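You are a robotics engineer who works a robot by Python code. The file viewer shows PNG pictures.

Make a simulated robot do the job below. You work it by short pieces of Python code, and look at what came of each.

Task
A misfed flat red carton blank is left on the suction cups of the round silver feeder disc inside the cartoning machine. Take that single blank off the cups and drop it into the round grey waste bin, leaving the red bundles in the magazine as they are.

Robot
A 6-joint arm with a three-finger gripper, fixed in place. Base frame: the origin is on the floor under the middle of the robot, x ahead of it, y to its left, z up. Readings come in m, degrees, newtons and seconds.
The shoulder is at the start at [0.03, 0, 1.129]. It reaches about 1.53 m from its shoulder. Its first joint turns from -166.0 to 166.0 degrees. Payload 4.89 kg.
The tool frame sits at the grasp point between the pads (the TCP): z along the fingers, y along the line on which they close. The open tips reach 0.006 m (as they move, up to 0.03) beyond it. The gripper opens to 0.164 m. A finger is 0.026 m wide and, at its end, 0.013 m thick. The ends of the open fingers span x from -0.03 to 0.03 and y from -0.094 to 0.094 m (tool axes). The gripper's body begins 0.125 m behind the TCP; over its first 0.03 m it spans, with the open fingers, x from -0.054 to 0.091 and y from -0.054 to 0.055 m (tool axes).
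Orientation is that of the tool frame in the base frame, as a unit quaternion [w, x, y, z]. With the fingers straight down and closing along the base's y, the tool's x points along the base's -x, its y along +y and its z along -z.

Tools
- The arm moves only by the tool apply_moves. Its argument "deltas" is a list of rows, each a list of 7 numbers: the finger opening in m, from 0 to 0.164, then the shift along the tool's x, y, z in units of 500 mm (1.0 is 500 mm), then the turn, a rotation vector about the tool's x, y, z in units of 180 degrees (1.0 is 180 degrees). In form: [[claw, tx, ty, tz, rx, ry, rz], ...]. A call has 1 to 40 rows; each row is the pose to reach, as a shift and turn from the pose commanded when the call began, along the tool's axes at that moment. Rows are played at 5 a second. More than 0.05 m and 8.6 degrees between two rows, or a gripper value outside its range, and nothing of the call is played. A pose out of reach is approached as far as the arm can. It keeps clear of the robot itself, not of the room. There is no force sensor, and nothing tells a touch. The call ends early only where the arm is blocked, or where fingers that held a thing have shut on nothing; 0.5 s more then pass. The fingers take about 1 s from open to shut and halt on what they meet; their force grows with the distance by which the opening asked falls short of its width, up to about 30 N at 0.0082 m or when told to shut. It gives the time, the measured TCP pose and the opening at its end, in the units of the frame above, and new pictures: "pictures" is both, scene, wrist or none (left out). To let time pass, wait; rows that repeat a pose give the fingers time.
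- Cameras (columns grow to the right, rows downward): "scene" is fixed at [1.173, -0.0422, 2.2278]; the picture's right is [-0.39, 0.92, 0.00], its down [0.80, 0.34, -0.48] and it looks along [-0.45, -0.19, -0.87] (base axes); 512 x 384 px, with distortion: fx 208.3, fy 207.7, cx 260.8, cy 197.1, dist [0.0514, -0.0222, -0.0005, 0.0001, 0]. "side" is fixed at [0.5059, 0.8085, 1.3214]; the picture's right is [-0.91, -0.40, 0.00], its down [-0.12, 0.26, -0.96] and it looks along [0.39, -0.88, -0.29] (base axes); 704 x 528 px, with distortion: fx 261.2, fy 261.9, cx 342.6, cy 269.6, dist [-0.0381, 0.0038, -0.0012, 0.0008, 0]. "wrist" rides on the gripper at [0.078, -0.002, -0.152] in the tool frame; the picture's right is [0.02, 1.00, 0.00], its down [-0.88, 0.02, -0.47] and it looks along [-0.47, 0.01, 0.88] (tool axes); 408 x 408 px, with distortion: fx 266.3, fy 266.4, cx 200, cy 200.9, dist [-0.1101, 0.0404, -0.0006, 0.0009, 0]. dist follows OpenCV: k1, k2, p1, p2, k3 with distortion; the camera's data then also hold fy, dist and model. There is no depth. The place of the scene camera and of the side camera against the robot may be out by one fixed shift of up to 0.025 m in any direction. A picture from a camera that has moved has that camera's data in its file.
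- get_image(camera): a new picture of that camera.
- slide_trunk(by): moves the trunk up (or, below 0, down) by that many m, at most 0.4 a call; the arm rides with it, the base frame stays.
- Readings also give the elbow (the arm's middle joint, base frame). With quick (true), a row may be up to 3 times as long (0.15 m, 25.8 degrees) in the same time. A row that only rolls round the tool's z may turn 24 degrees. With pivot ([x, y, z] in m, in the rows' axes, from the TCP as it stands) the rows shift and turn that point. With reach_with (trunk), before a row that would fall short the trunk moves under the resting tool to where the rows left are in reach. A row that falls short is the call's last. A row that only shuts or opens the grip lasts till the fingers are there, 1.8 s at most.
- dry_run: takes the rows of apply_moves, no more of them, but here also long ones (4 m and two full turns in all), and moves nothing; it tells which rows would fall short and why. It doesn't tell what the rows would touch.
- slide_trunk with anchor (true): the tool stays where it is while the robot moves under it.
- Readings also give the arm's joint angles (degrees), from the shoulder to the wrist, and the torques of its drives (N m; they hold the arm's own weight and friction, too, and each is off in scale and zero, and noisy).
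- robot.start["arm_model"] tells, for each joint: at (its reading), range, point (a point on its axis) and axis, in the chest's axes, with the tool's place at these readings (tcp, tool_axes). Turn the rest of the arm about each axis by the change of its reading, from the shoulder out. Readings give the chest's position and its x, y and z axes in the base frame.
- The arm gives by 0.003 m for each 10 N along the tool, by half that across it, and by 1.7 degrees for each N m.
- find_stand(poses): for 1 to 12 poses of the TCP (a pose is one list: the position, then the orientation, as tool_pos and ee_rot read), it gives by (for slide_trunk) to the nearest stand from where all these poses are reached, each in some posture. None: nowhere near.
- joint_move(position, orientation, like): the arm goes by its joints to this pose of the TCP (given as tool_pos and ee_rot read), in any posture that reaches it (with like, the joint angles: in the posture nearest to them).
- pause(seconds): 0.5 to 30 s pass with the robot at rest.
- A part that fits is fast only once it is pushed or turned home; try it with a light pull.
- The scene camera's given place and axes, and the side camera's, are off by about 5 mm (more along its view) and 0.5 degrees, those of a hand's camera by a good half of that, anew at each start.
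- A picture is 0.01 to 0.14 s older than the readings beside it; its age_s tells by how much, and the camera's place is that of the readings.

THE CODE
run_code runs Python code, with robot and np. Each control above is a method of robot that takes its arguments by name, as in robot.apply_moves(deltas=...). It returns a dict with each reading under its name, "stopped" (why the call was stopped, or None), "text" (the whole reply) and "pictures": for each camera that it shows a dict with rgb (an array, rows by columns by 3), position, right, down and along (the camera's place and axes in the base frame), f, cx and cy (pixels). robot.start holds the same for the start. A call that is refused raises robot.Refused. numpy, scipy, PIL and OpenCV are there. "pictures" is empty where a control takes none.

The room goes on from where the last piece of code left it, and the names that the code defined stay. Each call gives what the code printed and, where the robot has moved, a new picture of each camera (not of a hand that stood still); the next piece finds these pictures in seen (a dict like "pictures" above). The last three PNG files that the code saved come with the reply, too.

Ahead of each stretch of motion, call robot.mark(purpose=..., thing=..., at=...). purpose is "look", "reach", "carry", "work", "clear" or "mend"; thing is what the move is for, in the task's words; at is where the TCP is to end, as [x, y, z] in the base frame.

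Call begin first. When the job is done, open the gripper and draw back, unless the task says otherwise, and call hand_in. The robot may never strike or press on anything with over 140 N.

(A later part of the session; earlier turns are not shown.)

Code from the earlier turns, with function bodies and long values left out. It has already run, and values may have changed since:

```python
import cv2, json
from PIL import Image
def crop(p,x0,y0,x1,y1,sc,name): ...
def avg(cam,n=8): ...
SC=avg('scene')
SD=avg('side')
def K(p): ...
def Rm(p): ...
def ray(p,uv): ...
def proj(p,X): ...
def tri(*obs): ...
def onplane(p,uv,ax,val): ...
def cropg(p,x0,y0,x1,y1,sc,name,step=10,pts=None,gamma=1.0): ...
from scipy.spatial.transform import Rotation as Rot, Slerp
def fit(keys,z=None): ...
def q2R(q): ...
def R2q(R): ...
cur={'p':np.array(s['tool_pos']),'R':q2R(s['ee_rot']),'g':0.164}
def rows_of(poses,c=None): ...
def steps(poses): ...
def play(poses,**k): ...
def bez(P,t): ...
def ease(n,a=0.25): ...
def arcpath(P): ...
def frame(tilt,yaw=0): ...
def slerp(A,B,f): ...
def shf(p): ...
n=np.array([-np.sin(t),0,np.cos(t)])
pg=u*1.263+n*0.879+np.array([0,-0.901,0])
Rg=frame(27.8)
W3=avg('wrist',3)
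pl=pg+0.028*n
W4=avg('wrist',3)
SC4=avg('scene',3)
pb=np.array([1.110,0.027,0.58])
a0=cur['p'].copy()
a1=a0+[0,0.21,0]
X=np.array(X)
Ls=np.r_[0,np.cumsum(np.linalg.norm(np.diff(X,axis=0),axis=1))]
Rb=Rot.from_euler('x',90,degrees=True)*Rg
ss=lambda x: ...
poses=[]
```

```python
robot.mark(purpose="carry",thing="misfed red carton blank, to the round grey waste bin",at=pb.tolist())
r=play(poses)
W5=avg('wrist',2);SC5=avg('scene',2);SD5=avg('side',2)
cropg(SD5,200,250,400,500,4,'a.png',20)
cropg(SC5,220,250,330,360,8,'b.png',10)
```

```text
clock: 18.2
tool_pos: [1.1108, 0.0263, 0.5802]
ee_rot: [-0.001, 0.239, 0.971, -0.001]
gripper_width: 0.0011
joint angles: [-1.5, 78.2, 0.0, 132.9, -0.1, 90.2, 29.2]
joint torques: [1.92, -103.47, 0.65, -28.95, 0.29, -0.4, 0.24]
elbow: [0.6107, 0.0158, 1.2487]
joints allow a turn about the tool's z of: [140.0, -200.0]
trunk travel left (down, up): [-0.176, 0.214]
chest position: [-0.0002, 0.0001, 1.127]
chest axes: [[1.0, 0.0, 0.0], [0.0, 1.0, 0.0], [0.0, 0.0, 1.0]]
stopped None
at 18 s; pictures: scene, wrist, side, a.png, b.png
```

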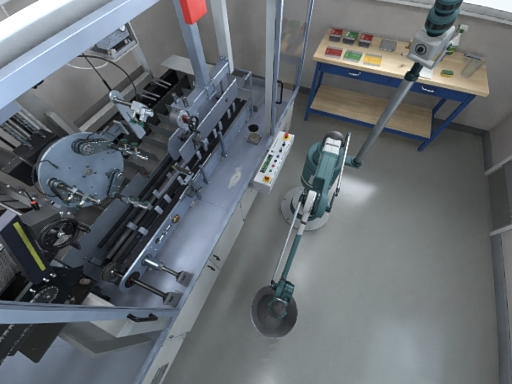

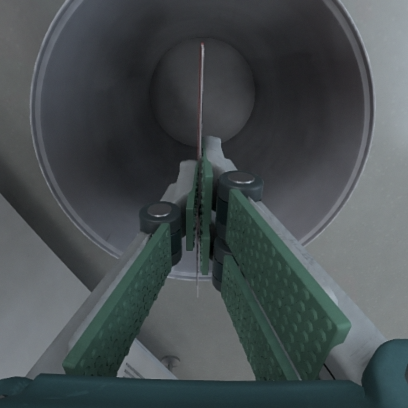

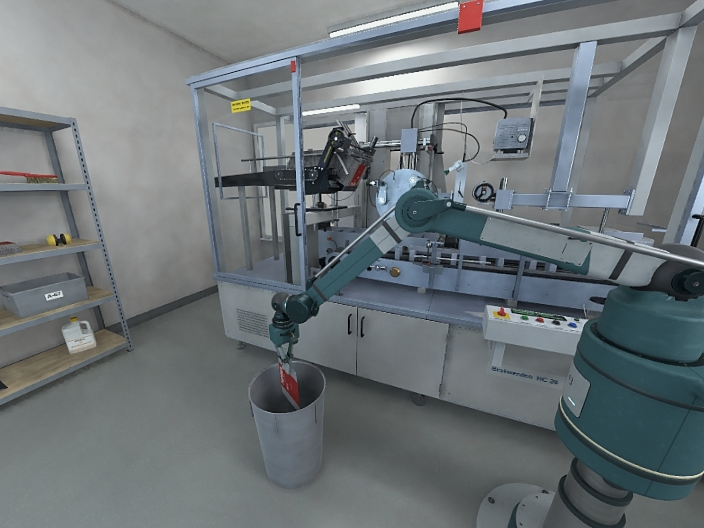

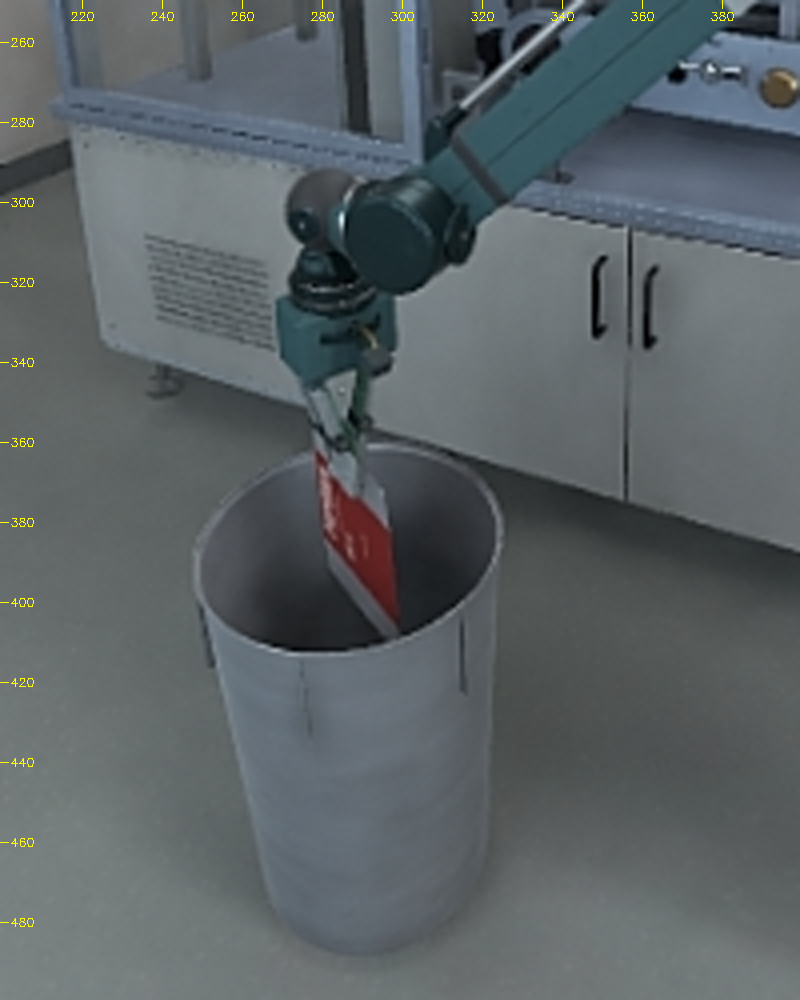

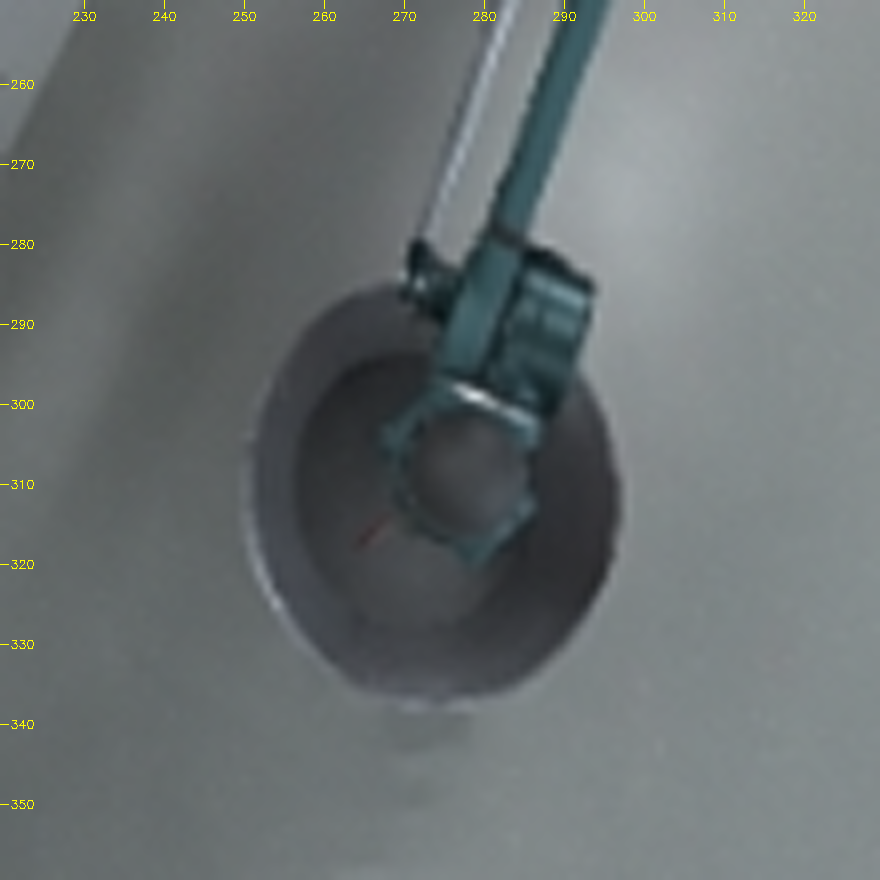

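```python
pe=pb+[-0.05,0,0.25]
robot.mark(purpose="clear",thing="misfed red carton blank, dropped into the waste bin",at=pe.tolist())
poses=[(pb,Rb,0.05)]+[(pb+(pe-pb)*f,Rb,0.05+0.114*f) for f in np.minimum(ease(8,0.35),1)]
poses=[(p,R,min(g,0.164)) for p,R,g in poses]
print(steps(poses))
r=play(poses)
W6=avg('wrist',3);SC6=avg('scene',6);SD6=avg('side',6)
cropg(W6,0,0,408,408,2,'a.png',40)
Image.fromarray(cv2.resize(np.hstack([SC['rgb'][80:350,0:310],SC6['rgb'][80:350,0:310]]),None,fx=2.5,fy=2.5,interpolation=cv2.INTER_CUBIC)).save('b.png')
Image.fromarray(cv2.resize(np.hstack([SD['rgb'][110:240,270:420],SD6['rgb'][110:240,270:420]]),None,fx=5,fy=5,interpolation=cv2.INTER_CUBIC)).save('c.png')
```

```text
(np.float64(0.0423739070072069), np.float64(1.2833260151073956e-14))
clock: 21.0
tool_pos: [1.0608, 0.0264, 0.8304]
ee_rot: [0.003, 0.24, 0.971, -0.001]
gripper_width: 0.164
joint angles: [-1.5, 56.2, 0.0, 127.2, -0.1, 89.8, 29.3]
joint torques: [1.74, -92.38, 1.25, -30.54, 0.29, -0.29, 0.36]
elbow: [0.5229, 0.0098, 1.4604]
joints allow a turn about the tool's z of: [140.0, -200.0]
trunk travel left (down, up): [-0.176, 0.214]
chest position: [-0.0002, 0.0001, 1.1269]
chest axes: [[1.0, 0.0, 0.0], [0.0, 1.0, 0.0001], [0.0, -0.0001, 1.0]]
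stopped None
at 21 s; pictures: scene, wrist, side, a.png, b.png, c.png
```

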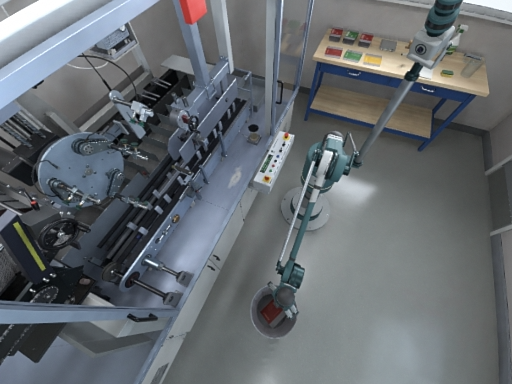

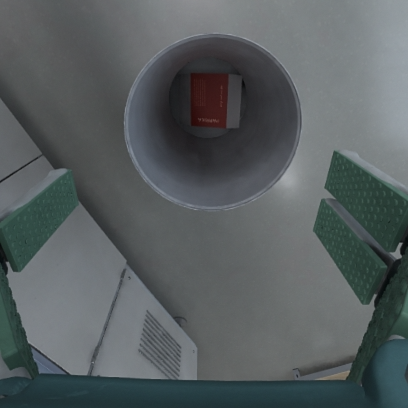

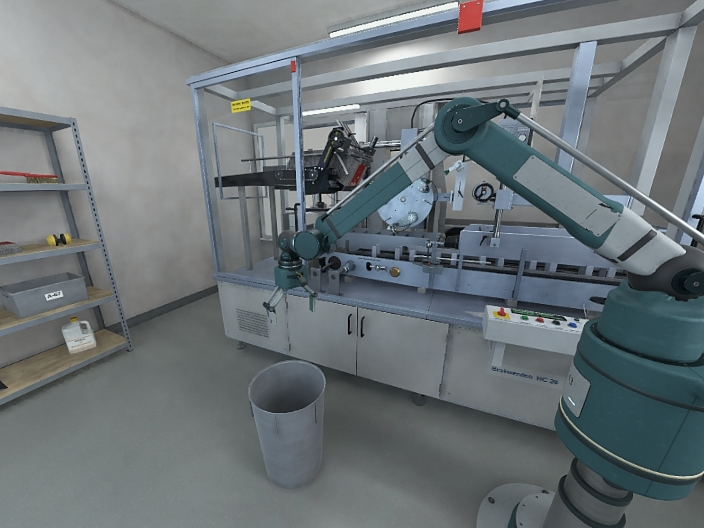

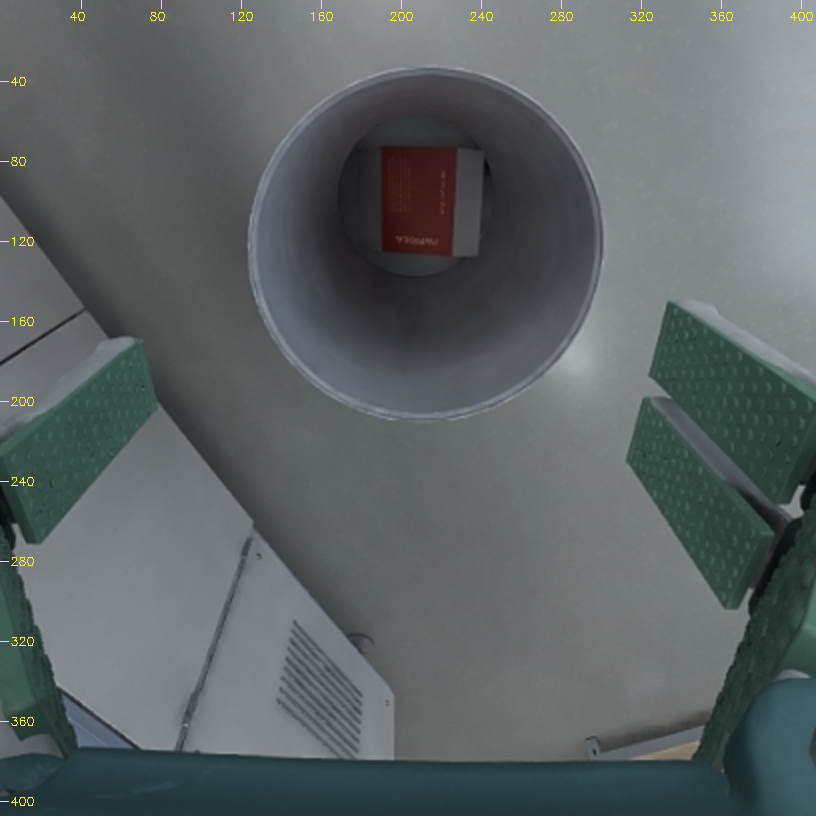

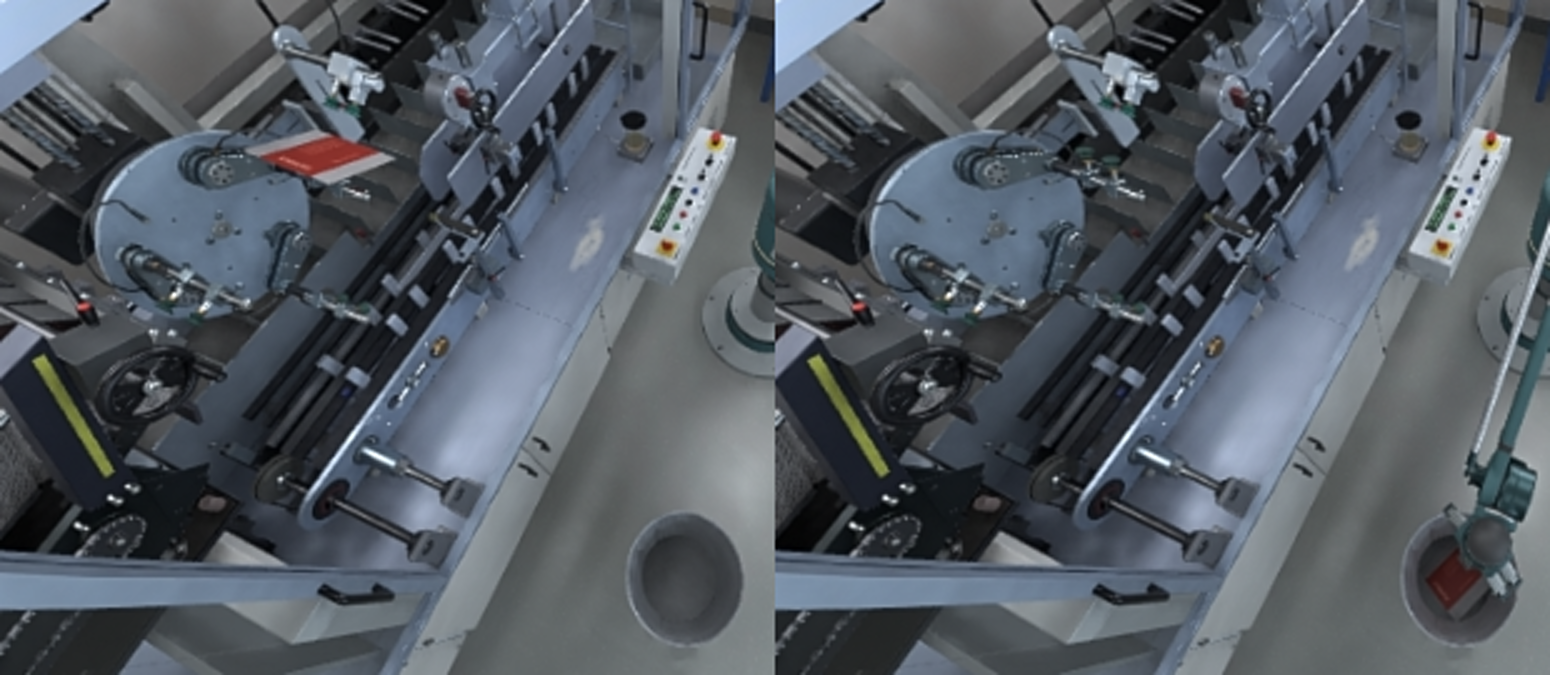

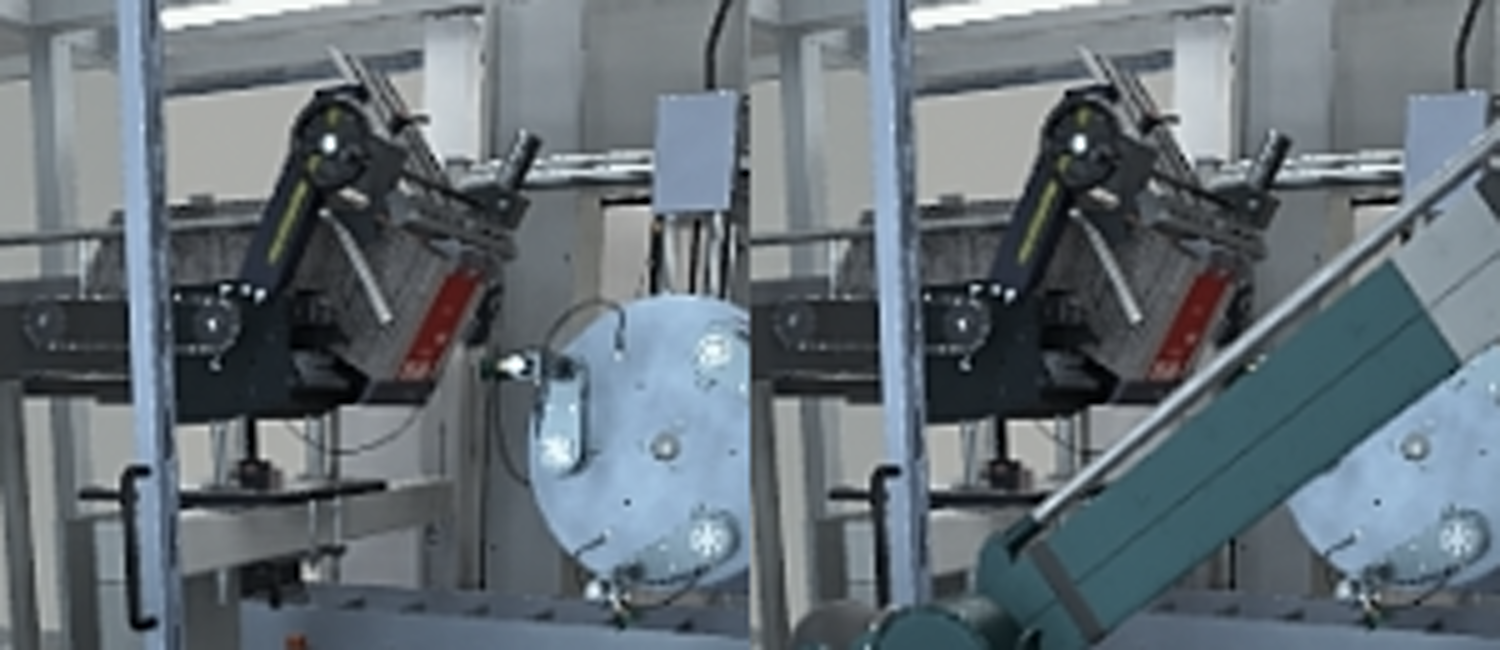

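Request:
hand_in()

```text
Handed in.
```

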